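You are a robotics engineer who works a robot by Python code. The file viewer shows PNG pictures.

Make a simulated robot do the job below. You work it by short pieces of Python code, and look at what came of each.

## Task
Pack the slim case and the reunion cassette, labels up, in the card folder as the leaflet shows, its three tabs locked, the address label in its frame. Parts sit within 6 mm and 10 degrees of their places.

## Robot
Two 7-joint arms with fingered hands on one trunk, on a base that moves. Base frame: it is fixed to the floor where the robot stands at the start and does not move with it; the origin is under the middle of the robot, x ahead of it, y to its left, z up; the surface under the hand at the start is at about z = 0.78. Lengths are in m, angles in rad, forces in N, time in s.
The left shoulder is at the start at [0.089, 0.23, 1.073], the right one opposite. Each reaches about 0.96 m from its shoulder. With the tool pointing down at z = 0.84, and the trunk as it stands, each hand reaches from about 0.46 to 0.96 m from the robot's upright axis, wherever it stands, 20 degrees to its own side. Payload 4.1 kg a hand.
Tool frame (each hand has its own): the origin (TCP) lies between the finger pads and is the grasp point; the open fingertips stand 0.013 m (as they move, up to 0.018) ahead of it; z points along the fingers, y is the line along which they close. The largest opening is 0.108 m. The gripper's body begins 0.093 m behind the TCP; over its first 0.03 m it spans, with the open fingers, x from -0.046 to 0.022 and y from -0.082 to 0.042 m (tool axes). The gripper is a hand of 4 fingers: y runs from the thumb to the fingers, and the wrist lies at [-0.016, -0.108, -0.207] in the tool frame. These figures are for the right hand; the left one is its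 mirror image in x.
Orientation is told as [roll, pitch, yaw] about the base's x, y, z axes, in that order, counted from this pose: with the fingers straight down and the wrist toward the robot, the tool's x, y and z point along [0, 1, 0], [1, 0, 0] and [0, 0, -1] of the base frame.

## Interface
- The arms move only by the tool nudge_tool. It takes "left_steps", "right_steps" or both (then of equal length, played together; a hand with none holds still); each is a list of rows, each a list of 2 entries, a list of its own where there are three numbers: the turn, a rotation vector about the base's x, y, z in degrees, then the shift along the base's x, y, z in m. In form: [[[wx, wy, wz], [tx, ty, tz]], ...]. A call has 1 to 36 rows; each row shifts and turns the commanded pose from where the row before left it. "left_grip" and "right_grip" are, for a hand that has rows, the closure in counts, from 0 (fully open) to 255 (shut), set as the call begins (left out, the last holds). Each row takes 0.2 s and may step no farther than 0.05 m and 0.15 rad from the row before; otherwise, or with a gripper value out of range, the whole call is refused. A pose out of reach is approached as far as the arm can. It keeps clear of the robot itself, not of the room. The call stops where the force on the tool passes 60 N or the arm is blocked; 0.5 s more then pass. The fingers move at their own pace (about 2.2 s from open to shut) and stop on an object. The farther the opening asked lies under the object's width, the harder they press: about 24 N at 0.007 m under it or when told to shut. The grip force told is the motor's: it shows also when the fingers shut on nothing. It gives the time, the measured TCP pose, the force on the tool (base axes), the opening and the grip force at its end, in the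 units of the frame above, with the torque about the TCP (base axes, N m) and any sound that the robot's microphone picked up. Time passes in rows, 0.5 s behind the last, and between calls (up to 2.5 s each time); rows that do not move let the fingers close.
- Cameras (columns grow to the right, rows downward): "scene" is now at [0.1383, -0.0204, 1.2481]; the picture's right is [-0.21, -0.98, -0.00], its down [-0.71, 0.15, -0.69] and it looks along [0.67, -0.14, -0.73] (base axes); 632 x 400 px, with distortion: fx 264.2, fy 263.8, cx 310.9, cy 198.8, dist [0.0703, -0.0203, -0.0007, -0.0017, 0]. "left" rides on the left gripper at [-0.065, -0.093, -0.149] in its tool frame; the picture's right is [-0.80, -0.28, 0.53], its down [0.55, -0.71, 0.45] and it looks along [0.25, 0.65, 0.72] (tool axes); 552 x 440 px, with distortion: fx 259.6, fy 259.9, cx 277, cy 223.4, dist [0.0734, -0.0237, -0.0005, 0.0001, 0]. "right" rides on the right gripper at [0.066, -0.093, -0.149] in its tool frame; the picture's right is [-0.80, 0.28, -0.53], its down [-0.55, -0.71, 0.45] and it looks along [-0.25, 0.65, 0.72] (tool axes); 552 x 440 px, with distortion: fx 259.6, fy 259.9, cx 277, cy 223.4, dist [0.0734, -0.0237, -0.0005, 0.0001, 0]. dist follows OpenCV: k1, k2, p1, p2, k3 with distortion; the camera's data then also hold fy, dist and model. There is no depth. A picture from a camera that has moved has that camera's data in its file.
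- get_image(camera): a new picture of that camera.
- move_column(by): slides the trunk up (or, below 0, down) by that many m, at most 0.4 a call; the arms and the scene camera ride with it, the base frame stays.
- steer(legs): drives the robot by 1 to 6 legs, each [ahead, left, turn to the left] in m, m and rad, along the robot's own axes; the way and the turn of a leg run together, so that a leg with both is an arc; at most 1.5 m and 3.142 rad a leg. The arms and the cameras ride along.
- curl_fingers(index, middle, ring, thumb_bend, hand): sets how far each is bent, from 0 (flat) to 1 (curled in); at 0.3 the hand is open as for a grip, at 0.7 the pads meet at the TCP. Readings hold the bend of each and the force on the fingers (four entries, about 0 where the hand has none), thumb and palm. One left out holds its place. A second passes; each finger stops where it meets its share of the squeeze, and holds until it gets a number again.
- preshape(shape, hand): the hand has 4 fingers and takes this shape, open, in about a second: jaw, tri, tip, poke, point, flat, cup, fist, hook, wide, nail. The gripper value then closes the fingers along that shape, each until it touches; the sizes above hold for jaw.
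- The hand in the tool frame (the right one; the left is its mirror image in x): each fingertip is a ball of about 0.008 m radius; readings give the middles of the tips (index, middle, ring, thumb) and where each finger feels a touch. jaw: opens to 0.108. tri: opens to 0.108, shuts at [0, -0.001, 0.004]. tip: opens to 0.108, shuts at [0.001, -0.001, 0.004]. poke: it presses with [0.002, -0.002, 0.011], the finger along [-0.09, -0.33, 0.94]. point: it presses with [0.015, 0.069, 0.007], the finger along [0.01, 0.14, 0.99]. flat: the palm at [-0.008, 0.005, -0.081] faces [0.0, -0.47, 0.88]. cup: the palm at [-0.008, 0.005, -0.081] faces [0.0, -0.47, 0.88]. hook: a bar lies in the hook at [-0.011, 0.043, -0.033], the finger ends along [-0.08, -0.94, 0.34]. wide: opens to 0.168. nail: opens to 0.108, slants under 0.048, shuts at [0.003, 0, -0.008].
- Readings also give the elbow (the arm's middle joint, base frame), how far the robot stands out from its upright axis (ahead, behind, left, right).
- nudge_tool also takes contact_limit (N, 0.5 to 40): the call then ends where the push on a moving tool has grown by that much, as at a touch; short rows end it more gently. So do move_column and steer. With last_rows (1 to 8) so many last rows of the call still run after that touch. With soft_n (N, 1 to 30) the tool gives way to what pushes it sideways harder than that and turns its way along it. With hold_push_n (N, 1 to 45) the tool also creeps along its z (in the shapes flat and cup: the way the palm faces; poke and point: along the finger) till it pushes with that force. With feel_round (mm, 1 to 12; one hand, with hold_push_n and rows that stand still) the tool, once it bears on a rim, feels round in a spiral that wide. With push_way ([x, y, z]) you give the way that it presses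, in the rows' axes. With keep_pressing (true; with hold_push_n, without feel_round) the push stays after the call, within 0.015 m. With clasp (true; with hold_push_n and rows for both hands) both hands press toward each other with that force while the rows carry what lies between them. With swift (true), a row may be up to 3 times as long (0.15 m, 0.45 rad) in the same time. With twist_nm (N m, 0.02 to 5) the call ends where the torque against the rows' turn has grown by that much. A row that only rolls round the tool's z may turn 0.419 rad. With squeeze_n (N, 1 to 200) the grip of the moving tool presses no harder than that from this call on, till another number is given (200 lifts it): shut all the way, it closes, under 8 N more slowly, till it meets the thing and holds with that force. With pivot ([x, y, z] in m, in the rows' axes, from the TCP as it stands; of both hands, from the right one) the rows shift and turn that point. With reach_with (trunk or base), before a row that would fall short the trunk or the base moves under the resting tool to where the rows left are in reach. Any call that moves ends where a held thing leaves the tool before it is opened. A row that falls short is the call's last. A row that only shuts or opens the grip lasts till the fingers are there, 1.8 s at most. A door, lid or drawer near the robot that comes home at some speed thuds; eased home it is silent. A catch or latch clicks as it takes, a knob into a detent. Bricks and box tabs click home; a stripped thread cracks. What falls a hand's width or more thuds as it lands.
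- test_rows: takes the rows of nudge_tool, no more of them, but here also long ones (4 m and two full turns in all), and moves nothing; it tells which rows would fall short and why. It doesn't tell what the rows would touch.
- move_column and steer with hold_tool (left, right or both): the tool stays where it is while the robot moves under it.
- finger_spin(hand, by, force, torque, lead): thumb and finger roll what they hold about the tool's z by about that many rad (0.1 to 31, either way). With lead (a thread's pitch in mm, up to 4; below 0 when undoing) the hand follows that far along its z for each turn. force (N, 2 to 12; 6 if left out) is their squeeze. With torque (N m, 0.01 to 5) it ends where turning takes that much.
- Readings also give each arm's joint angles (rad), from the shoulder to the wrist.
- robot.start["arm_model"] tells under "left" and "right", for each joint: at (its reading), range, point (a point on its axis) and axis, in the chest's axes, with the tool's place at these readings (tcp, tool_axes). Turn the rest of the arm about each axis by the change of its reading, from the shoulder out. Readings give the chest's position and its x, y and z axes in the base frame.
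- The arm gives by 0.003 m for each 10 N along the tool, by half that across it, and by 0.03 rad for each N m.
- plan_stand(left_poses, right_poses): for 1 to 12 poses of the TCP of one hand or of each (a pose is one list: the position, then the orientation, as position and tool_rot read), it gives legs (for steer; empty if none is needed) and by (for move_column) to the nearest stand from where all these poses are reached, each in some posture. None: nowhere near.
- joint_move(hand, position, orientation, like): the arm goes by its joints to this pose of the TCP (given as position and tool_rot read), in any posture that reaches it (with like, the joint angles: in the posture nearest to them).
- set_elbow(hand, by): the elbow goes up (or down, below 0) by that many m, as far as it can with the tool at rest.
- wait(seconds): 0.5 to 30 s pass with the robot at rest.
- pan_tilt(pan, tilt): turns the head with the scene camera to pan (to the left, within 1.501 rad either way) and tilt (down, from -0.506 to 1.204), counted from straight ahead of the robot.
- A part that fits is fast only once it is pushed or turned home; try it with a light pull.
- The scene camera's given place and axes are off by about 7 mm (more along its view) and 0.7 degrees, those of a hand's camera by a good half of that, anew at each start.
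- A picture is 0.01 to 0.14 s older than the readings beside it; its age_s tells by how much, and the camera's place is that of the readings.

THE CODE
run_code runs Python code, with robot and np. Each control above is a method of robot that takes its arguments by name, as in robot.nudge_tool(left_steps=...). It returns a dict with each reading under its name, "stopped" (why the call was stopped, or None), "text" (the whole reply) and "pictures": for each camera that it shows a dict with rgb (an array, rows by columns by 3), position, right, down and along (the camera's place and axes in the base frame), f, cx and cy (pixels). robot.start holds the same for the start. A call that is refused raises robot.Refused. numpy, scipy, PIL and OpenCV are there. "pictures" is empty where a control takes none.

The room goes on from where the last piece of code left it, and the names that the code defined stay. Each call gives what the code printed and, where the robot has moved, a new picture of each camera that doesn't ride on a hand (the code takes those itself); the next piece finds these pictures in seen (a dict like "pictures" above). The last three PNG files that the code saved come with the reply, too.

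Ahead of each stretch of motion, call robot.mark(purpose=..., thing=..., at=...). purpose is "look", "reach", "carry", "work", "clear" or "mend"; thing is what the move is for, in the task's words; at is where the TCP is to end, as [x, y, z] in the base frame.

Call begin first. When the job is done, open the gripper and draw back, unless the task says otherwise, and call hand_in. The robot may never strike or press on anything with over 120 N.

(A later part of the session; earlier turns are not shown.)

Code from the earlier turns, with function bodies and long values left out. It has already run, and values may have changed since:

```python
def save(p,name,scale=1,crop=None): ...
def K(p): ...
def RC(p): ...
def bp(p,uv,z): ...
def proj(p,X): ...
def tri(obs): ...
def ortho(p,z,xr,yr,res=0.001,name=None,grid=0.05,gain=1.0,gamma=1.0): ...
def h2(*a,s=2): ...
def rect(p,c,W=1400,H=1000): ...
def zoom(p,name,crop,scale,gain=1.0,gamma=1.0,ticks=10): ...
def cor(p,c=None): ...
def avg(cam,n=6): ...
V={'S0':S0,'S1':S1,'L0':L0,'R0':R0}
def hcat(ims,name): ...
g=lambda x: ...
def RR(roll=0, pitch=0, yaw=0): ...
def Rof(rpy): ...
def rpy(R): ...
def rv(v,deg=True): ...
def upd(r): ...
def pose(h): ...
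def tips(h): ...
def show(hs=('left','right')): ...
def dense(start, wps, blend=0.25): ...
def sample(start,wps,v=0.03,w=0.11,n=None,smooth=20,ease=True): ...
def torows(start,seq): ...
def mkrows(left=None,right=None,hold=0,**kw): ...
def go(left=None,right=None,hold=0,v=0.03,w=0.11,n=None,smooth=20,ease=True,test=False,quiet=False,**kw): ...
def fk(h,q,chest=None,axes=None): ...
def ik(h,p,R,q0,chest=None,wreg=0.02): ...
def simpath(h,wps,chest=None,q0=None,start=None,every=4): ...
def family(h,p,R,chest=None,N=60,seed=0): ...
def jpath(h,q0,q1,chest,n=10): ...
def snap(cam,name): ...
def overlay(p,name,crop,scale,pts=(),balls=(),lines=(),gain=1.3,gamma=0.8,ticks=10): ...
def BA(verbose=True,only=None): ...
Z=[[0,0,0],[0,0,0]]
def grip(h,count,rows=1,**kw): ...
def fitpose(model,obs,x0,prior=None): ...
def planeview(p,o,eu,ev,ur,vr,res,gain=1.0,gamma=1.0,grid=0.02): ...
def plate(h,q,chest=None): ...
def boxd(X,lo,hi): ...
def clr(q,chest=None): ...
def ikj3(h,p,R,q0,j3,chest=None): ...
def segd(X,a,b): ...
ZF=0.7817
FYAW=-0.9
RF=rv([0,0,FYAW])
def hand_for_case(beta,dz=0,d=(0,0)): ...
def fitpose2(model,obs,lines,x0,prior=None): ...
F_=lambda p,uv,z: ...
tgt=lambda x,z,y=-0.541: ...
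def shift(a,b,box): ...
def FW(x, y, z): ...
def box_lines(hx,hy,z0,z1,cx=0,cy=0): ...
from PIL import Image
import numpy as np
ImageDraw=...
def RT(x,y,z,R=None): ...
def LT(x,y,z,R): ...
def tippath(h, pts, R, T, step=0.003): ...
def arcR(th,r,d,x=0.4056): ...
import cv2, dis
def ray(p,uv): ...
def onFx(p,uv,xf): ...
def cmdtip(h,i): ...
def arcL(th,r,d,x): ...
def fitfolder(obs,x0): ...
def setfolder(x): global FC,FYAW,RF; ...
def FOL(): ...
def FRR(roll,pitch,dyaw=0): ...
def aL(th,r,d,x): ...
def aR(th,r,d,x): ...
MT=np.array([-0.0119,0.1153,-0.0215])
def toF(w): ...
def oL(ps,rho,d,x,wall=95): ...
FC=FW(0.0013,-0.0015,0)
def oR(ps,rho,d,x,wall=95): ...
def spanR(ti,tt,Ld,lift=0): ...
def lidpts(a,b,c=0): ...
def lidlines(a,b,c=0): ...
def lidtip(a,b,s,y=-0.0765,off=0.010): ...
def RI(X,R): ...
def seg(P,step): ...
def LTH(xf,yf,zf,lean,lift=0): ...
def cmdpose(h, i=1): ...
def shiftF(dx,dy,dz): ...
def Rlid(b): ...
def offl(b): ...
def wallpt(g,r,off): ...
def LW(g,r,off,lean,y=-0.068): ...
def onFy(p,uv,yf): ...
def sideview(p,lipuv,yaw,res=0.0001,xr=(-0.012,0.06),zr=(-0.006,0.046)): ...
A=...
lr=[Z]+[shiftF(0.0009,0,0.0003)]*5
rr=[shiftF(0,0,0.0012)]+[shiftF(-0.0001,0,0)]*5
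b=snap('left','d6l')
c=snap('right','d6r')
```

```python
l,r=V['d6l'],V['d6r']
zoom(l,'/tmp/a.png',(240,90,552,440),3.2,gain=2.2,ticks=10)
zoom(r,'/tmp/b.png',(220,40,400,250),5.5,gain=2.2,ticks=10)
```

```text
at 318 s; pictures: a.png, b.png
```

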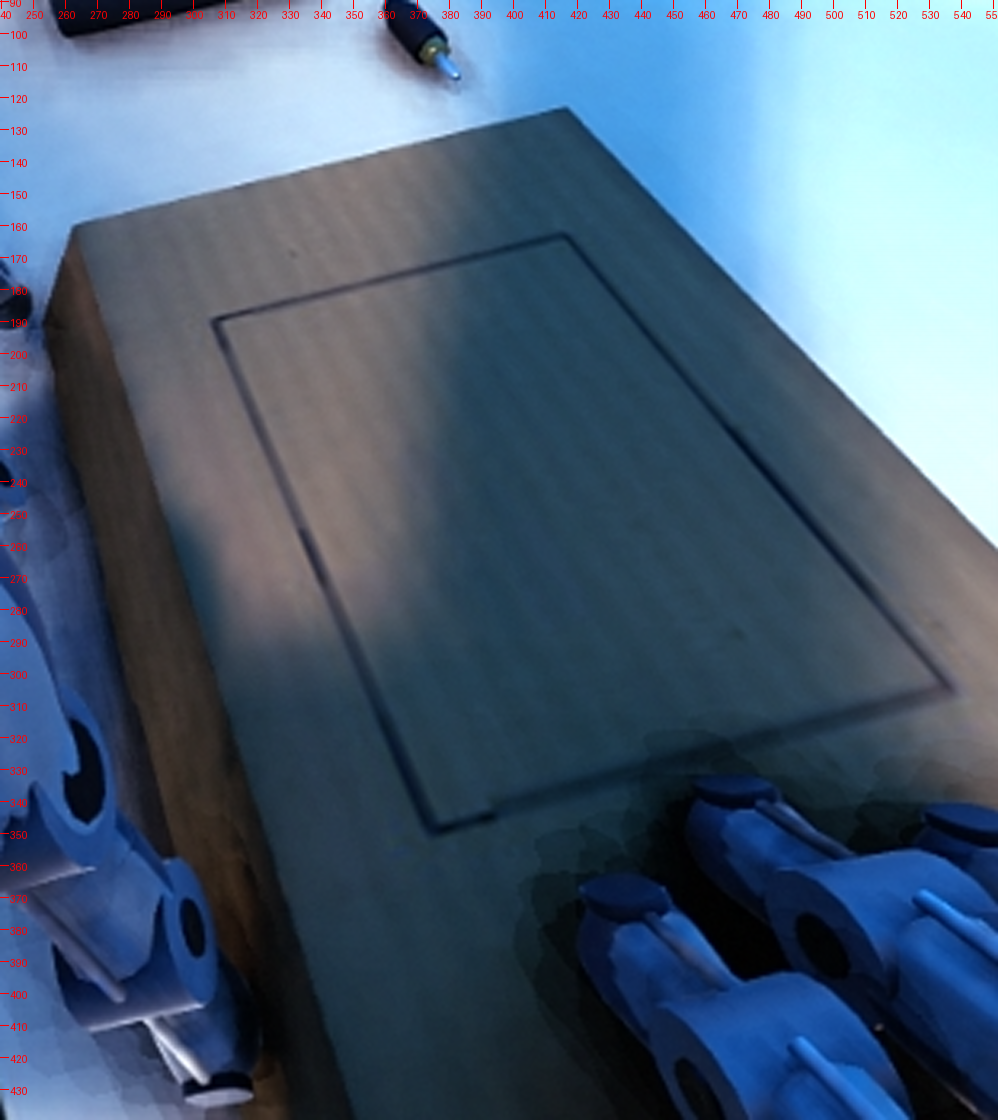

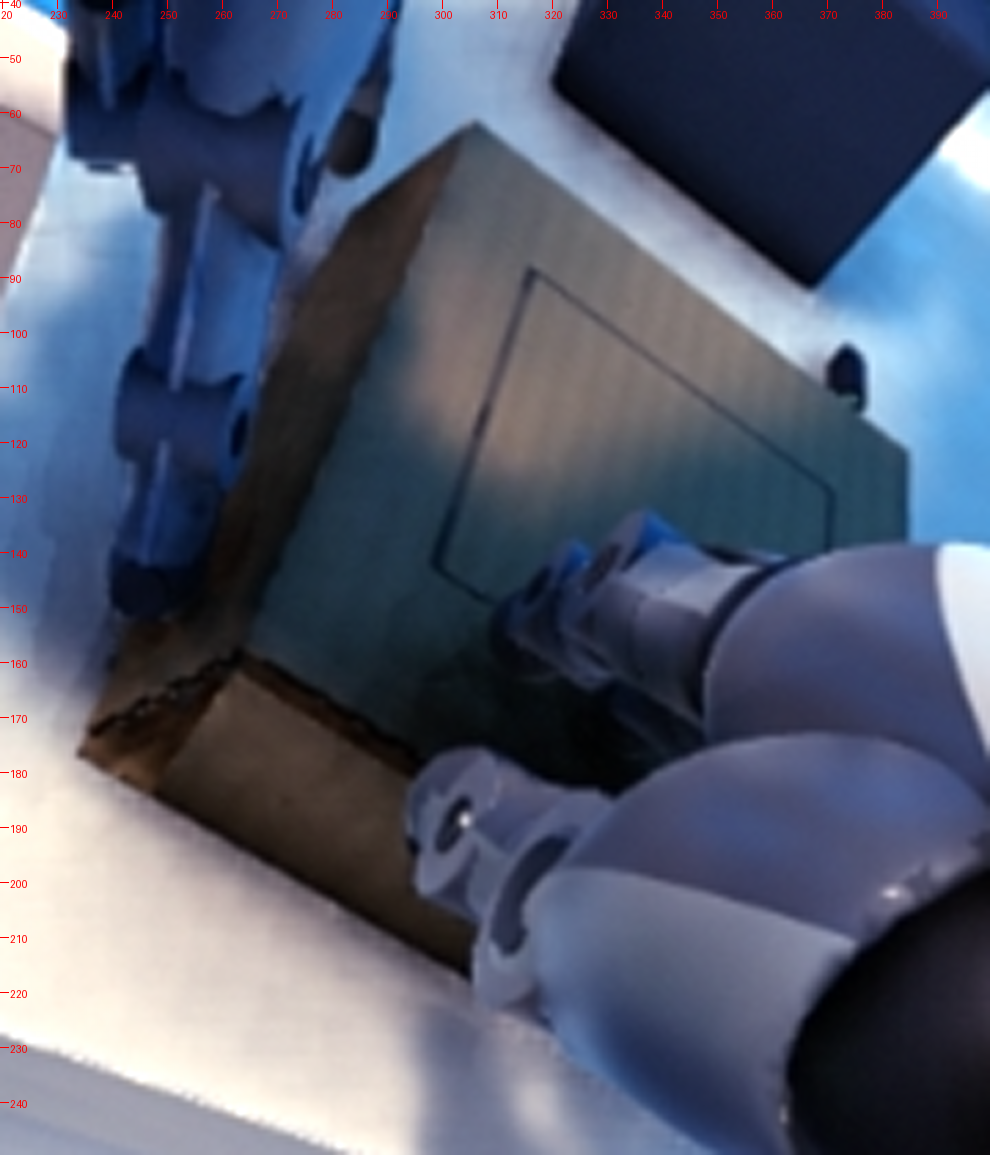

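```python
l,r=V['d6l'],V['d6r']
for n,a,b in [('crease left',(262.3,160),(306,61.2)),('back left',(416.5,123),(384.7,121.7)),('frame FL',(306.5,189.5),(316.3,88.7)),('frame BL',(416,163),(371,129)),('frame FR',(375,349.3),(298.7,142.3))]:
    X,e=tri([(l,np.array(a)),(r,np.array(b))]); print(n,toF(X).round(4),e)
print('L',F_(l,[(262.3,160),(416.5,123),(551,261),(306.5,189.5),(416,163),(375,349.3),(536.5,305)],ZF+0.038))
print('R',F_(r,[(306,61.2),(384.7,121.7),(263,157.5),(316.3,88.7),(371,129),(298.7,142.3)],ZF+0.038))
print('R base',F_(r,[(233.2,176.5),(248,184),(305,217)],ZF-0.0008))
```

```text
crease left [-0.0587  0.0977  0.0358] [array([ 0.8, -0.2]), array([-0.5, -0.3])]
back left [0.0753 0.1039 0.0362] [array([-0.2,  0.2]), array([ 0.2, -0. ])]
frame FL [-0.0319  0.0561  0.0361] [array([ 0.2, -0.1]), array([-0.1, -0. ])]
frame BL [0.0535 0.0598 0.0366] [array([ 0.3, -0.2]), array([-0.2,  0. ])]
frame FR [-0.0265 -0.0555  0.038 ] [array([ 0., -0.]), array([-0., -0.])]
L [[-0.0595, 0.095], [0.0739, 0.102], [0.0814, -0.0309], [-0.0325, 0.0544], [0.0521, 0.0584], [-0.0265, -0.0555], [0.058, -0.0505]]
R [[-0.058, 0.0922], [0.0733, 0.0989], [-0.0488, -0.1015], [-0.0321, 0.0519], [0.0527, 0.0569], [-0.0264, -0.0555]]
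R base [[-0.0615, -0.1008], [-0.0466, -0.0988], [0.0184, -0.0954]]
at 318 s; pictures: none, as the robot has not moved
```

```python
c_=FW(0.0128,0.001,0); setfolder([c_[0],c_[1],np.radians(FYAW+2.9)]); print(FC,FYAW)
cr=toF(cmdtip('right',1)); mr=toF(tips('right')[1]); print(cr,mr,toF(tips('left')[3]),toF(cmdtip('left',3)))
pc,Rc=cmdpose('right'); cm=toF(pc+Rc@MT); print('cmd nominal tip',cm)
dx=0.061-cm[0]; dy=-0.066-cm[1]; z0=cm[2]
rr=[shiftF(0.001,0,0.001),shiftF(0.001,0,0.002),shiftF(0.001,0,0.004),shiftF(0.004,0,0.005)]
rem=dx-0.007
rr+=[shiftF(rem*f,dy*f,dz) for f,dz in ((0.2,0.002),(0.3,0),(0.28,-0.001),(0.17,-0.003),(0.05,-0.003))]
zt=z0+0.012-0.005; 
rr+=[shiftF(0,0,(0.0345-zt)/5)]*5
lr=[shiftF(-0.002,0,-0.001),shiftF(-0.0015,0,-0.001),shiftF(-0.001,0,-0.001)]+[Z]*(len(rr)-3)
robot.mark(purpose="mend",thing="lid of the card folder (hold it over the back wall so the tabs can clear the lip)",at=RT(*FW(0.061,-0.066,0.044),Rc)[0].round(3).tolist())
upd(robot.nudge_tool(left_steps=lr,right_steps=rr)); show()
print(np.round([toF(t) for t in tips('left')],4)); print(np.round([toF(t) for t in tips('right')],4))
b=snap('left','d7l'); c=snap('right','d7r')
overlay(c,'/tmp/a.png',(130,20,400,260),4,gain=2.2,ticks=10,lines=FOL())
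overlay(b,'/tmp/b.png',(180,100,552,440),3,ticks=10,gain=2.2,lines=lidlines(90,90,60))
```

```text
[ 0.42080937 -0.56461016  0.7817    ] -12.05788321717202
[-0.00417432 -0.06571164  0.0403    ] [-0.00153156 -0.06422475  0.04494229] [-0.08473993 -0.0691036   0.01804597] [-0.08163103 -0.06691897  0.0183    ]
cmd nominal tip [-0.00433901 -0.06439375  0.04108369]
t 321.5 stopped None base [-0.1063, -0.5288, -0.007] chest [-0.1031, -0.5326, 1.1924]
left pos [0.3417, -0.5437, 0.7915] rpy [-27.3   6.8  81.8] F [-1.5, 0.5, 2.1] M [-0.15, 0.07, -0.1] w 0.1498 gf 1.3 fingers
   elbow [0.3598, -0.3918, 1.1887] q [1.611, 0.122, -1.915, 1.766, -1.936, 1.6, 0.552] ff [0.0, 0.0, 0.0, 0.0, 2.2, 0.0]
   tips [[0.3499, -0.45, 0.797], [0.3033, -0.539, 0.8418], [0.287, -0.5398, 0.8412], [0.3223, -0.6127, 0.7978]]
right pos [0.422, -0.7489, 0.804] rpy [ 3.7  1.7 73.9] F [-0.8, -1.9, 4.8] M [0.56, -0.19, -0.06] w 0.1035 gf 0.0 flat
   elbow [0.1391, -1.0511, 0.994] q [0.469, 0.92, -0.607, 2.032, 1.344, -1.204, -0.428] ff [0.0, 4.6, 0.0, 0.0, 0.0, 0.0]
   tips [[0.4399, -0.6452, 0.8287], [0.4669, -0.6389, 0.8241], [0.4861, -0.6566, 0.8241], [0.425, -0.6929, 0.8335]]
  >> left_touch: [-, -, -, [0.0053, -0.0712, 0.0035]]
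  >> right_touch: [-, [-0.0125, 0.1171, -0.0196], -, -]
  >> left joints allow a turn about the tool's z of: [1.396, -4.189]
  >> right joints allow a turn about the tool's z of: [1.222, -3.142]
[[-0.0933  0.0973  0.0153]
 [-0.1202  0.0005  0.0601]
 [-0.136  -0.0036  0.0595]
 [-0.0863 -0.0676  0.0161]]
[[ 0.0355 -0.0748  0.047 ]
 [ 0.0606 -0.063   0.0424]
 [ 0.0831 -0.0763  0.0424]
 [ 0.0309 -0.1246  0.0518]]
at 321 s; pictures: scene, a.png, b.png
```

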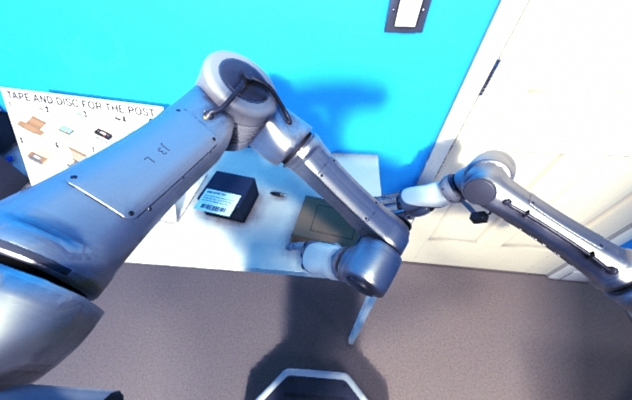

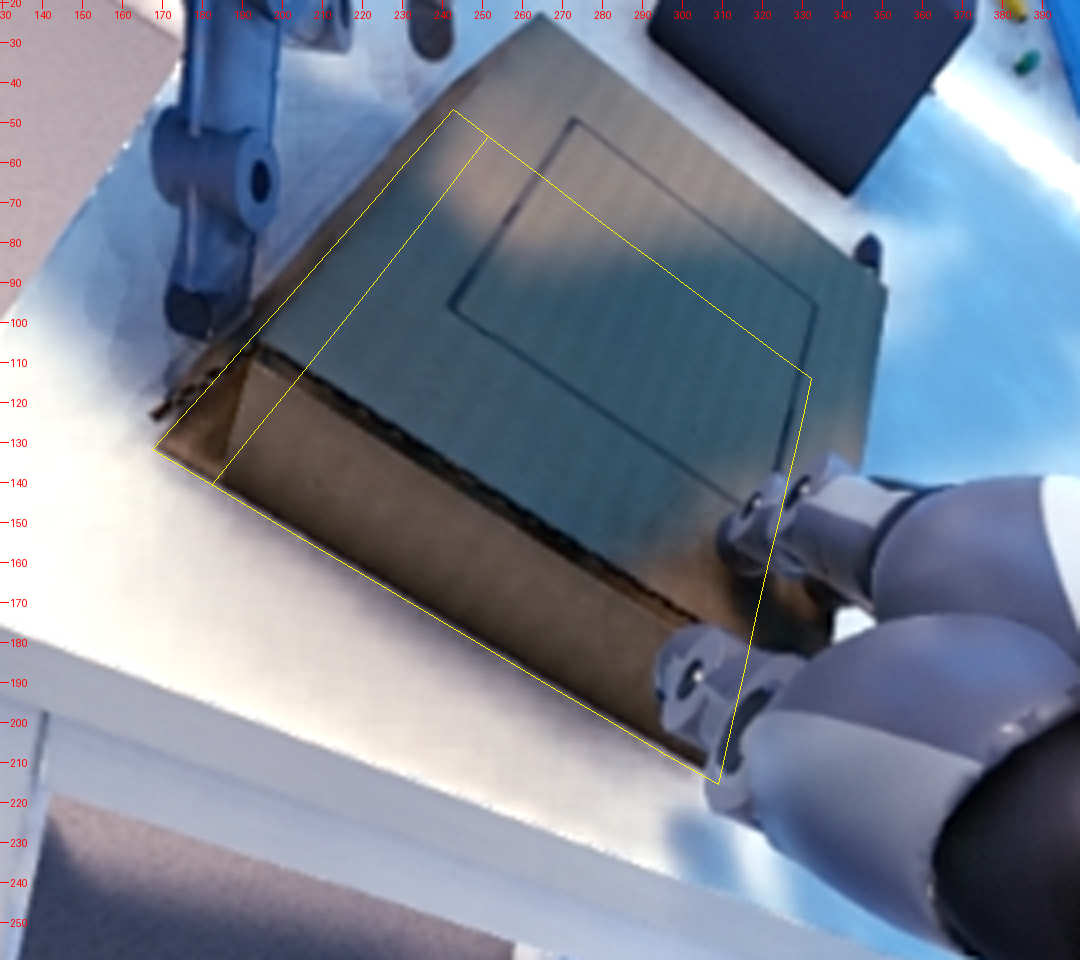

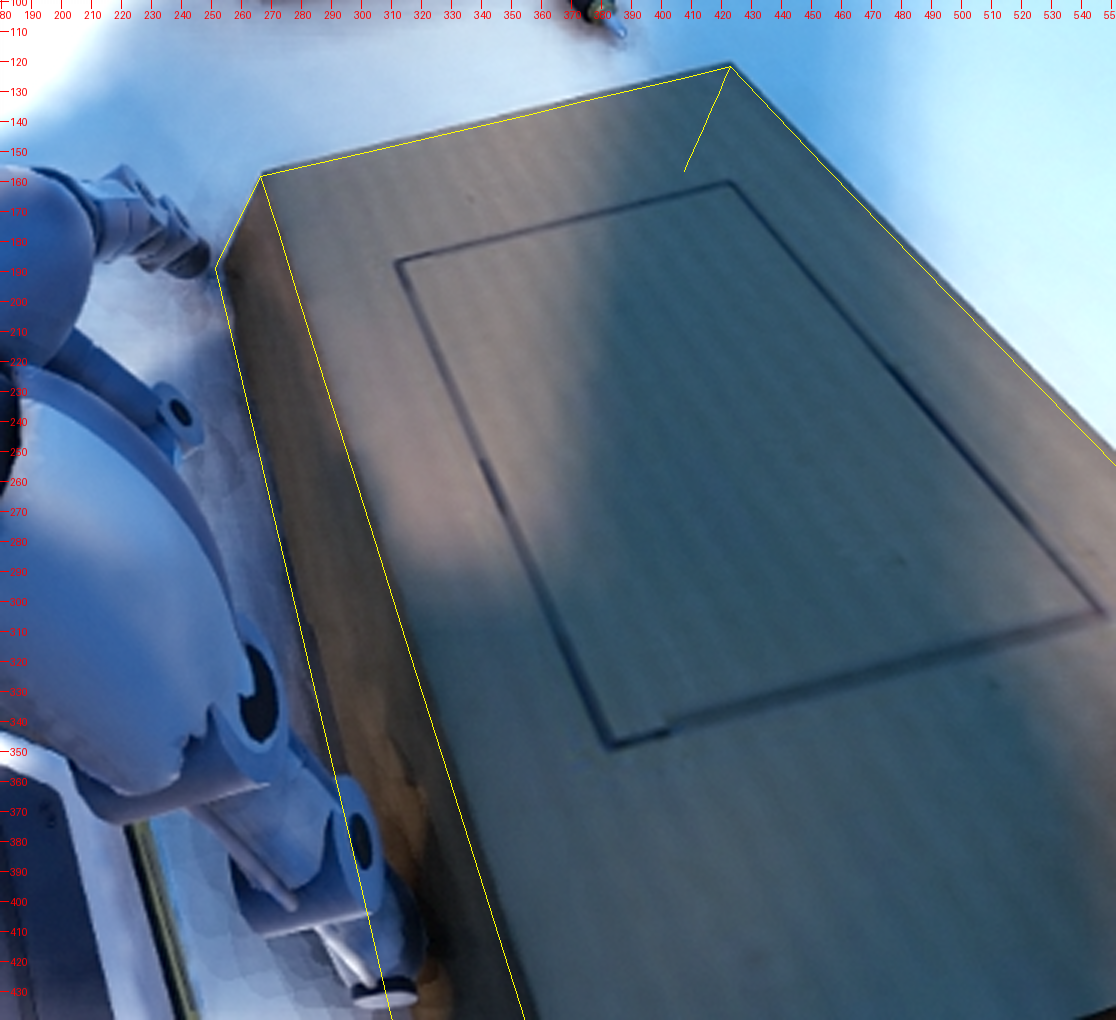

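```python
p,R=pose('right'); piv=(tips('right')[1]-p)
rot=(RF@np.array([0,1.0,0])*0.75).round(4).tolist()
def rowsp(rot,sh,piv):  # turn about a point given from the TCP
    Rm=rv(rot); return [list(rot),(np.array(sh)+piv-Rm@piv).round(6).tolist()]
rr=[rowsp(rot,RF@np.array([0,0,-0.0018]),piv)]*4+[shiftF(-0.0003,0,0)]*8
lr=[Z]*4+[shiftF(0.001,0,0.0011)]*3+[shiftF(0.0013,0,0.0002)]*5
robot.mark(purpose="work",thing="front wall and its three tabs (over the lip)",at=(pose('left')[0]+RF@np.array([0.009,0,0.003])).round(3).tolist())
upd(robot.nudge_tool(left_steps=lr,right_steps=rr)); show()
print(np.round([toF(t) for t in tips('left')],4)); print(np.round([toF(t) for t in tips('right')],4))
b=snap('left','d8l'); c=snap('right','d8r')
overlay(c,'/tmp/a.png',(150,70,240,160),11,gain=2.2,ticks=5)
overlay(b,'/tmp/b.png',(180,130,452,440),3.5,ticks=10,gain=2.2)
```

```text
t 324.4 stopped None base [-0.1063, -0.5287, -0.007] chest [-0.1045, -0.5311, 1.193]
left pos [0.3473, -0.5462, 0.7956] rpy [-27.1   6.3  81.2] F [-6.1, 0.4, -0.4] M [0.03, -0.02, -0.41] w 0.149 gf 2.6 fingers
   elbow [0.3584, -0.394, 1.1922] q [1.62, 0.127, -1.911, 1.752, -1.932, 1.595, 0.518] ff [0.0, 0.0, 0.0, 0.0, 5.4, 0.0]
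   tips [[0.3565, -0.4526, 0.802], [0.3091, -0.5416, 0.846], [0.2927, -0.5422, 0.8454], [0.3273, -0.6142, 0.8005]]
right pos [0.4214, -0.7461, 0.8041] rpy [ 6.  -0.1 74. ] F [1.7, -1.7, 14.3] M [1.47, -0.59, -0.3] w 0.1035 gf 0.0 flat
   elbow [0.1375, -1.0497, 0.9904] q [0.468, 0.913, -0.592, 1.998, 1.408, -1.201, -0.456] ff [0.0, 13.8, 0.1, 0.1, 0.0, 0.0]
   tips [[0.44, -0.6435, 0.8324], [0.4681, -0.6389, 0.8245], [0.4861, -0.6546, 0.8259], [0.4253, -0.6914, 0.8358]]
  >> left_touch: [-, -, -, [0.0026, -0.0703, 0.0022]]
  >> right_touch: [-, [-0.0132, 0.1156, -0.0174], -, -]
  >> left joints allow a turn about the tool's z of: [1.396, -4.014]
  >> right joints allow a turn about the tool's z of: [1.222, -2.967]
[[-0.0863  0.0961  0.0203]
 [-0.1141 -0.0008  0.0643]
 [-0.1299 -0.0048  0.0637]
 [-0.0811 -0.0681  0.0188]]
[[ 0.0352 -0.0731  0.0507]
 [ 0.0618 -0.0628  0.0428]
 [ 0.0826 -0.0744  0.0442]
 [ 0.0308 -0.123   0.0541]]
at 324 s; pictures: scene, a.png, b.png
```

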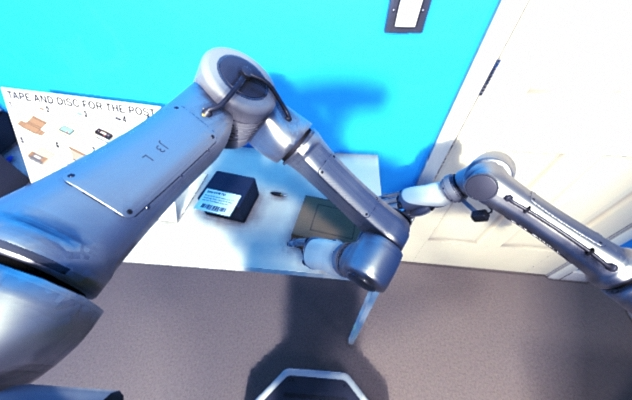

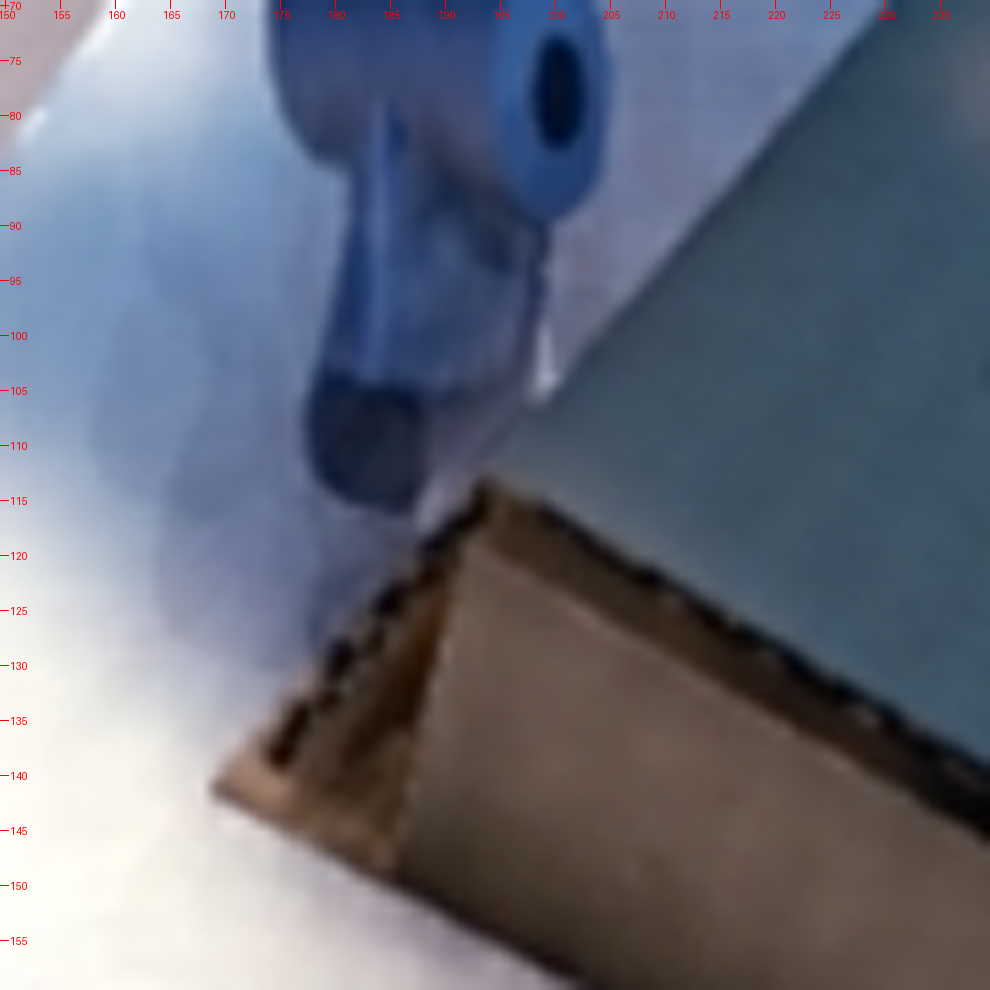

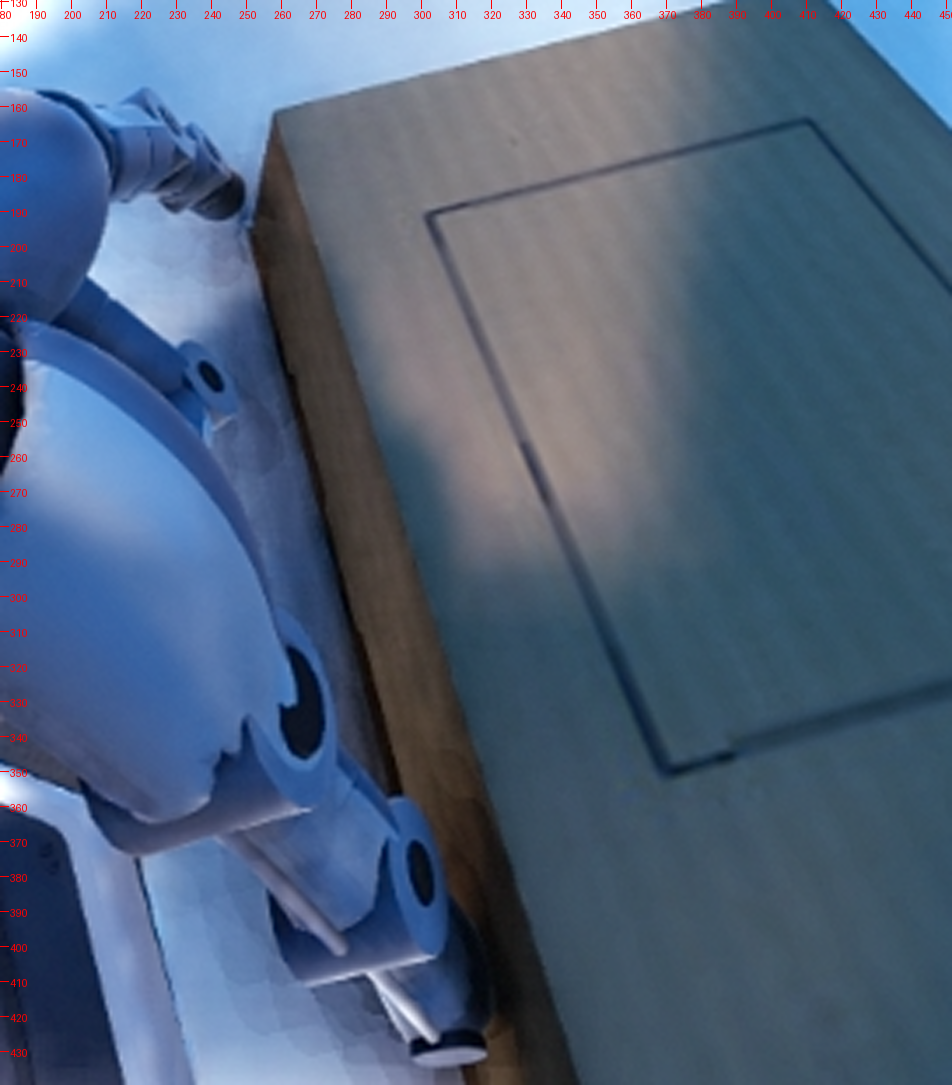

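```python
lr=[shiftF(0.0012,0,0)]*6
rr=[shiftF(-0.0003,0,0)]*6
robot.mark(purpose="work",thing="front wall and its three tabs (into the slots)",at=(pose('left')[0]+RF@np.array([0.006,0,0])).round(3).tolist())
upd(robot.nudge_tool(left_steps=lr,right_steps=rr,contact_limit=5)); show()
print(np.round([toF(t) for t in tips('left')],4)); print(np.round([toF(t) for t in tips('right')],4))
b=snap('left','d9l'); c=snap('right','d9r')
overlay(c,'/tmp/a.png',(150,70,240,160),11,gain=2.2,ticks=5)
overlay(b,'/tmp/b.png',(180,130,452,440),3.5,ticks=10,gain=2.2)
```

```text
t 326.1 stopped None base [-0.1064, -0.5287, -0.007] chest [-0.1046, -0.5308, 1.193]
left pos [0.3558, -0.5474, 0.7951] rpy [-27.2   6.2  80.7] F [-8.3, 1.4, -2.4] M [0.13, -0.03, -0.63] w 0.1495 gf 4.4 fingers
   elbow [0.3561, -0.3914, 1.1955] q [1.625, 0.131, -1.911, 1.737, -1.932, 1.588, 0.492] ff [0.0, 0.0, 0.1, 0.1, 8.6, 0.0]
   tips [[0.3657, -0.4539, 0.8016], [0.3175, -0.5426, 0.8455], [0.3012, -0.543, 0.8449], [0.3357, -0.6157, 0.8003]]
right pos [0.4213, -0.7456, 0.8043] rpy [ 6.  -0.2 73.6] F [5.1, 0.6, 14.9] M [1.56, -0.59, -0.43] w 0.1035 gf 0.0 flat
   elbow [0.134, -1.0475, 0.9907] q [0.466, 0.913, -0.592, 2.0, 1.405, -1.197, -0.45] ff [0.1, 14.7, 0.0, 0.0, 0.0, 0.1]
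   tips [[0.4405, -0.6432, 0.8329], [0.4681, -0.6393, 0.8261], [0.4866, -0.6546, 0.8265], [0.4255, -0.691, 0.8362]]
  >> left_touch: [-, -, -, [0.0038, -0.0713, 0.0007]]
  >> right_touch: [-, [-0.0131, 0.1147, -0.0169], -, -]
  >> left joints allow a turn about the tool's z of: [1.396, -4.014]
  >> right joints allow a turn about the tool's z of: [1.222, -2.967]
[[-0.077   0.0967  0.0199]
 [-0.1056 -0.      0.0638]
 [-0.1215 -0.0039  0.0632]
 [-0.0726 -0.0677  0.0186]]
[[ 0.0357 -0.0727  0.0512]
 [ 0.0618 -0.0631  0.0444]
 [ 0.0831 -0.0743  0.0448]
 [ 0.031  -0.1226  0.0545]]
at 326 s; pictures: scene, a.png, b.png
```

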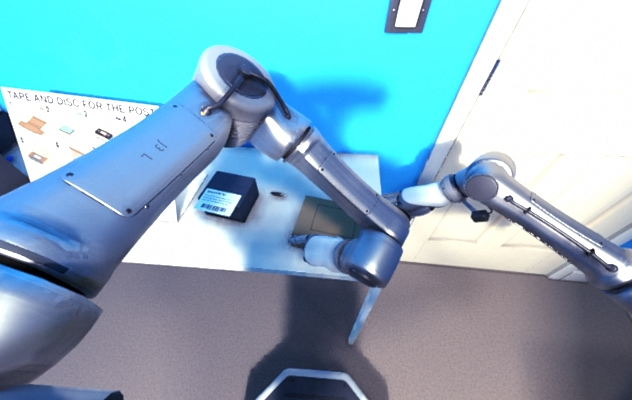

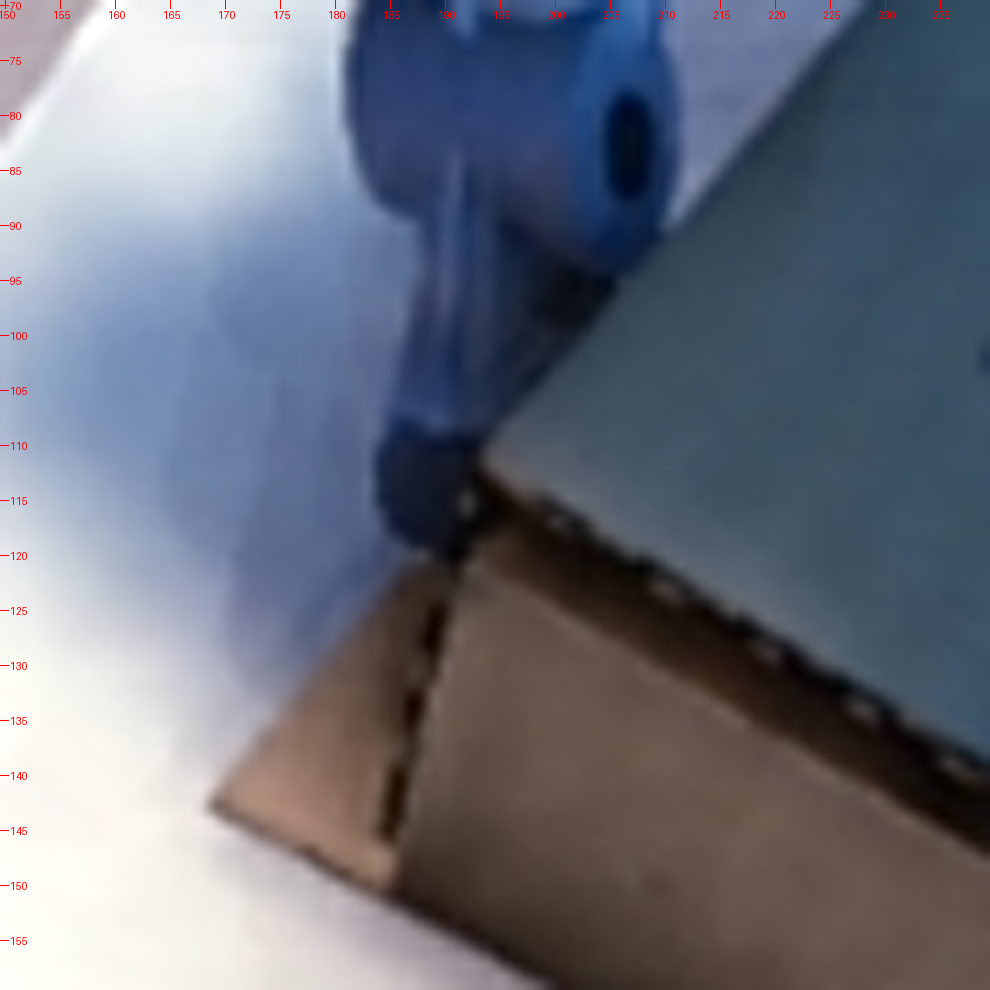

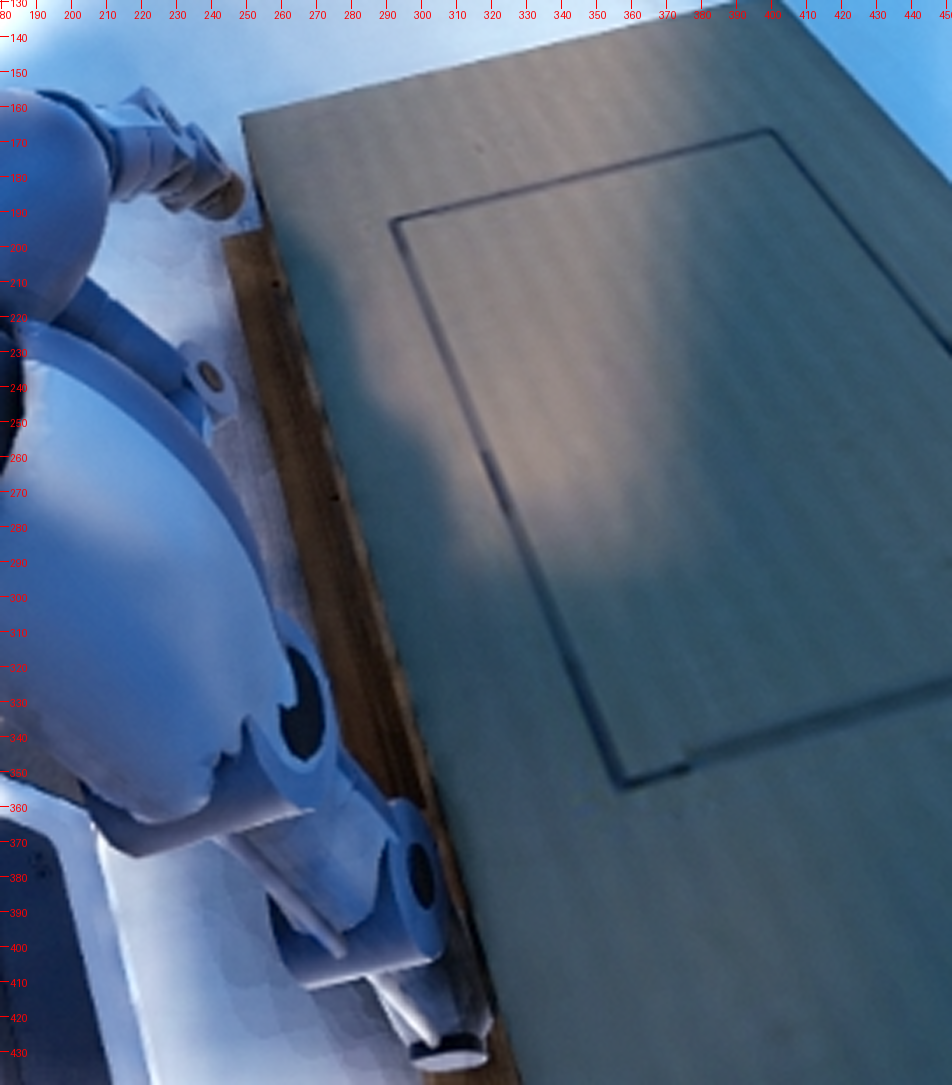

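```python
lr=[shiftF(-0.0003,0,-0.001)]*3+[shiftF(-0.0007,0,-0.0009)]*4
robot.mark(purpose="work",thing="three tabs (down into the slots)",at=(pose('left')[0]+RF@np.array([-0.002,0,-0.005])).round(3).tolist())
upd(robot.nudge_tool(left_steps=lr)); show()
print(np.round([toF(t) for t in tips('left')],4)); print(np.round([toF(t) for t in tips('right')],4))
b=snap('left','e0l'); c=snap('right','e0r')
overlay(c,'/tmp/a.png',(150,70,240,160),11,gain=2.2,ticks=5)
overlay(b,'/tmp/b.png',(220,150,350,440),4.5,ticks=10,gain=2.8)
```

```text
t 327.8 stopped None base [-0.1063, -0.5288, -0.007] chest [-0.1037, -0.5315, 1.1926]
left pos [0.3519, -0.5463, 0.7902] rpy [-27.3   6.7  81.6] F [-1.8, 0.4, 1.2] M [-0.08, 0.01, -0.15] w 0.1494 gf 1.0 fingers
   elbow [0.3573, -0.394, 1.19] q [1.613, 0.124, -1.915, 1.731, -1.939, 1.588, 0.513] ff [0.1, 0.0, 0.1, 0.0, 2.2, 0.0]
   tips [[0.3603, -0.4526, 0.7959], [0.3135, -0.5416, 0.8405], [0.2972, -0.5423, 0.8398], [0.3329, -0.6149, 0.796]]
right pos [0.4209, -0.7444, 0.8037] rpy [ 6.1 -0.4 73.6] F [4.4, -0.9, 14.9] M [1.62, -0.61, -0.49] w 0.1035 gf 0.1 flat
   elbow [0.1375, -1.0478, 0.9876] q [0.464, 0.913, -0.59, 2.002, 1.405, -1.194, -0.45] ff [0.1, 15.3, 0.0, 0.0, 0.0, 0.0]
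   tips [[0.4402, -0.6421, 0.8327], [0.4667, -0.6379, 0.8238], [0.4862, -0.6535, 0.8261], [0.4252, -0.6899, 0.8358]]
  >> left_touch: [-, -, -, [0.0023, -0.0709, 0.0023]]
  >> right_touch: [-, [-0.0118, 0.1148, -0.0166], -, -]
  >> left joints allow a turn about the tool's z of: [1.396, -4.014]
  >> heard: click, click, click
[[-8.260e-02  9.690e-02  1.420e-02]
 [-1.098e-01  1.000e-04  5.880e-02]
 [-1.256e-01 -4.000e-03  5.810e-02]
 [-7.550e-02 -6.750e-02  1.430e-02]]
[[ 0.0351 -0.0717  0.051 ]
 [ 0.0602 -0.0621  0.0421]
 [ 0.0825 -0.0732  0.0444]
 [ 0.0304 -0.1216  0.0541]]
at 328 s; pictures: scene, a.png, b.png
```

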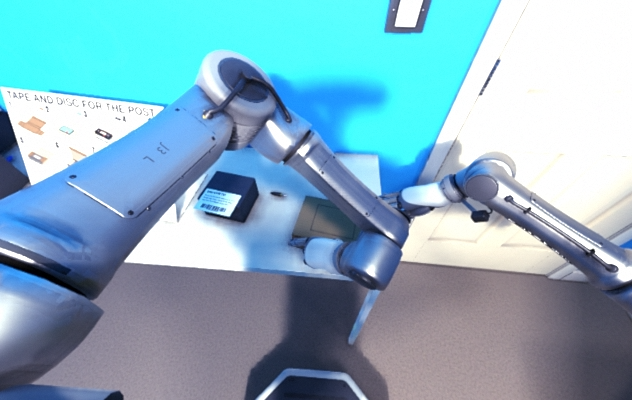

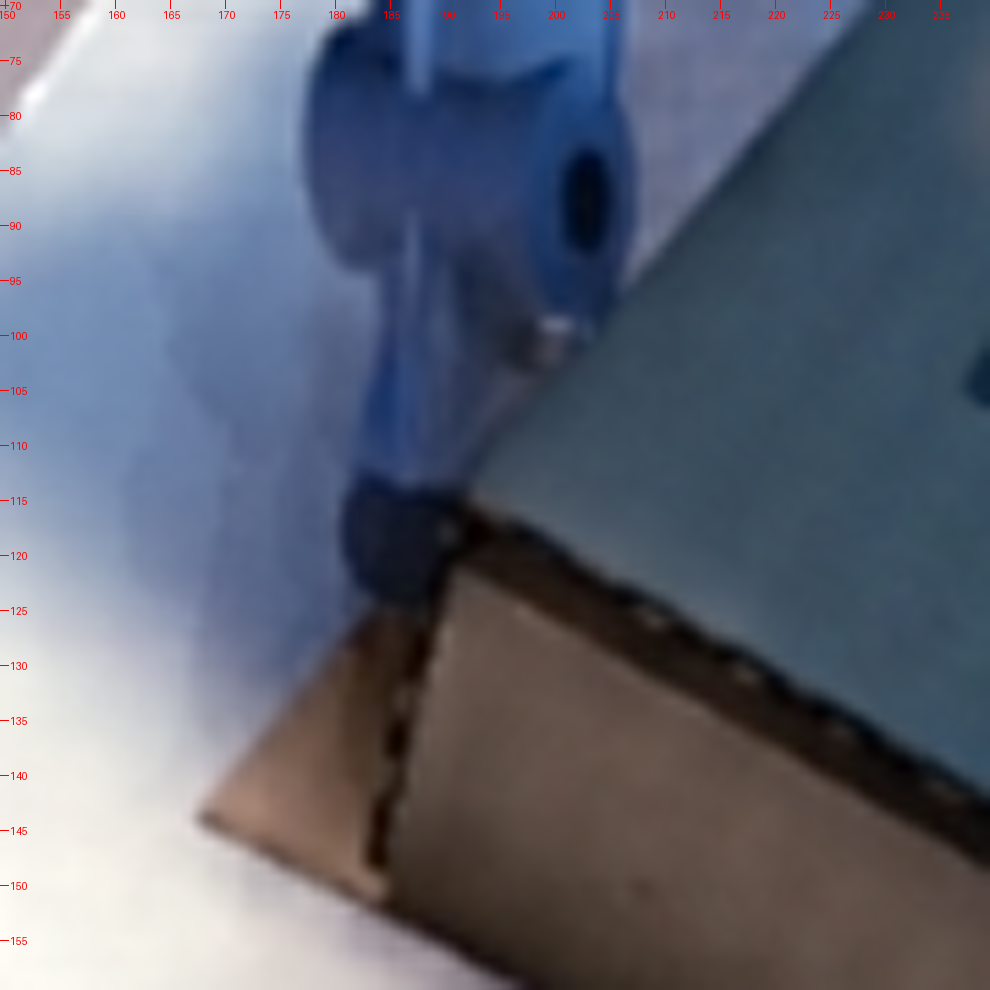

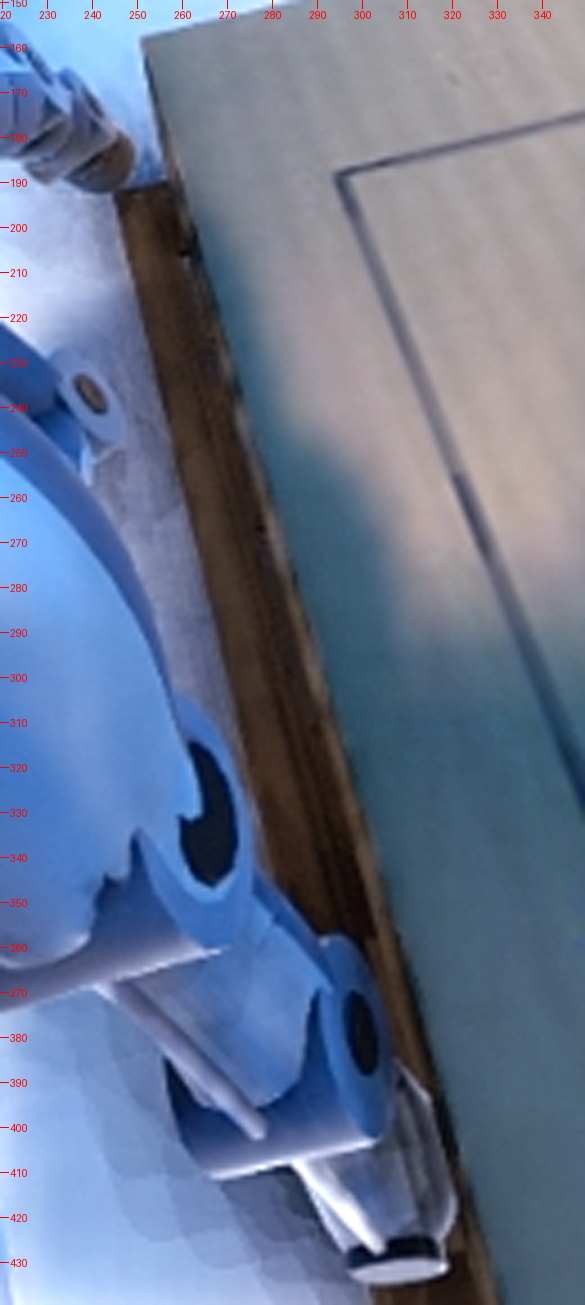

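```python
for k in ('LG','LH','LJ','LK','LM','LN','LO','LP'):
    s=V[k]['st']; R=Rof(s['left_tool_rot']); print(k,s['left_position'],'x',R[:,0].round(2),'y',R[:,1].round(2),'z',R[:,2].round(2),s['left_joint angles'],s['left_grip_width'],s['left_shape'],s['robot x, y, heading'],s['chest position'][2]); print('     ',s['left_fingertips'])
    if 'right_position' in s and k in('LO','LP'): print('   right',s['right_position'],np.degrees(s['right_tool_rot']).round(1))
zoom(V['Lj'],'/tmp/a.png',(150,0,450,200),4,gain=1.2,ticks=10)
zoom(V['e0l'],'/tmp/b.png',(170,0,400,130),5,gain=1.4,ticks=10)
zoom(V['c9l'],'/tmp/c.png',(255,15,415,145),7,gain=1.6,ticks=10)
```

```text
LG [0.6908, 0.3904, 0.8993] x [ 1.  0. -0.] y [ 0.   -0.86 -0.5 ] z [-0.    0.5  -0.86] [1.646, 1.162, -2.149, 1.365, -0.93, 0.941, 1.766] 0.0039 jaw [0.0794, 0.0001, 0.0] 1.1956
      [[-0.0086, 0.0041, 0.004], [0.0095, 0.0054, 0.0027], [0.0275, 0.006, 0.0], [-0.0005, -0.0145, 0.0031]]
LH [0.6815, 0.3942, 0.9101] x [1. 0. 0.] y [ 0.   -0.87 -0.5 ] z [-0.    0.5  -0.87] [1.667, 1.201, -2.147, 1.41, -0.946, 0.944, 1.777] 0.0001 jaw [0.0794, 0.0001, 0.0] 1.1956
      [[-0.0078, 0.0046, 0.005], [0.0102, 0.006, 0.0041], [0.0278, 0.0056, -0.0001], [-0.0008, -0.011, 0.0032]]
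LJ [0.6813, 0.3865, 0.9395] x [ 1. -0.  0.] y [-0. -1.  0.] z [ 0. -0. -1.] [1.407, 1.346, -1.883, 1.314, -0.459, 1.093, 1.316] 0.0001 jaw [0.0794, 0.0001, 0.0] 1.1964
      [[-0.0065, 0.0057, 0.0054], [0.0094, 0.0061, 0.0035], [0.0283, 0.0054, -0.0014], [-0.0006, -0.0101, 0.0037]]
LK [0.69, 0.387, 0.9273] x [ 1.    0.   -0.01] y [ 0. -1.  0.] z [-0.01 -0.   -1.  ] [1.386, 1.306, -1.885, 1.255, -0.445, 1.11, 1.299] 0.0003 jaw [0.0794, 0.0001, 0.0] 1.1965
      [[-0.0088, 0.009, 0.0041], [0.0105, 0.006, 0.0049], [0.0274, 0.0038, 0.0008], [-0.0015, -0.0085, 0.0033]]
LM [0.4076, -0.2037, 1.2039] x [ 0.96 -0.27  0.  ] y [-0.27 -0.96 -0.  ] z [ 0.  0. -1.] [1.876, 1.524, -1.785, 1.527, -0.541, 1.534, 1.592] 0.0008 jaw [-0.1063, -0.5287, -0.007] 1.1943
      [[-0.0094, 0.0087, 0.004], [0.0105, 0.006, 0.0049], [0.0272, 0.0039, 0.0009], [-0.0015, -0.0085, 0.0033]]
LN [0.4109, -0.4984, 0.9158] x [-1.  0. -0.] y [ 0.    0.77 -0.64] z [ 0.   -0.64 -0.77] [1.55, 0.824, -1.623, 1.82, -1.513, 1.178, -0.284] 0.0008 jaw [-0.1063, -0.5287, -0.007] 1.1945
      [[-0.0094, 0.0087, 0.004], [0.0105, 0.006, 0.0049], [0.0275, 0.0029, 0.0015], [-0.0015, -0.0085, 0.0033]]
LO [0.4181, -0.493, 0.8321] x [-0.99  0.09 -0.14] y [ 0.17  0.35 -0.92] z [-0.04 -0.93 -0.36] [1.11, 0.963, -1.522, 1.763, -1.518, 0.627, -0.826] 0.001 jaw [-0.1063, -0.5287, -0.007] 1.1942
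      [[-0.0094, 0.0087, 0.004], [0.0105, 0.006, 0.0049], [0.0278, 0.0031, -0.0003], [-0.001, -0.0103, 0.003]]
   right [0.4614, -0.5732, 0.8365] [-0.1  0.2 20.6]
LP [0.4172, -0.4653, 0.8123] x [-0.99  0.13 -0.1 ] y [ 0.16  0.67 -0.72] z [-0.02 -0.73 -0.68] [1.312, 0.881, -1.646, 1.785, -1.74, 0.932, -0.492] 0.0249 jaw [-0.1064, -0.5288, -0.007] 1.1948
      [[-0.0091, 0.0183, 0.0039], [0.0103, 0.019, 0.004], [0.0281, 0.0202, 0.0013], [0.0013, -0.0194, 0.0029]]
   right [0.4164, -0.5381, 0.8001] [ 0.1  3.5 -1. ]
at 328 s; pictures: a.png, b.png, c.png
```

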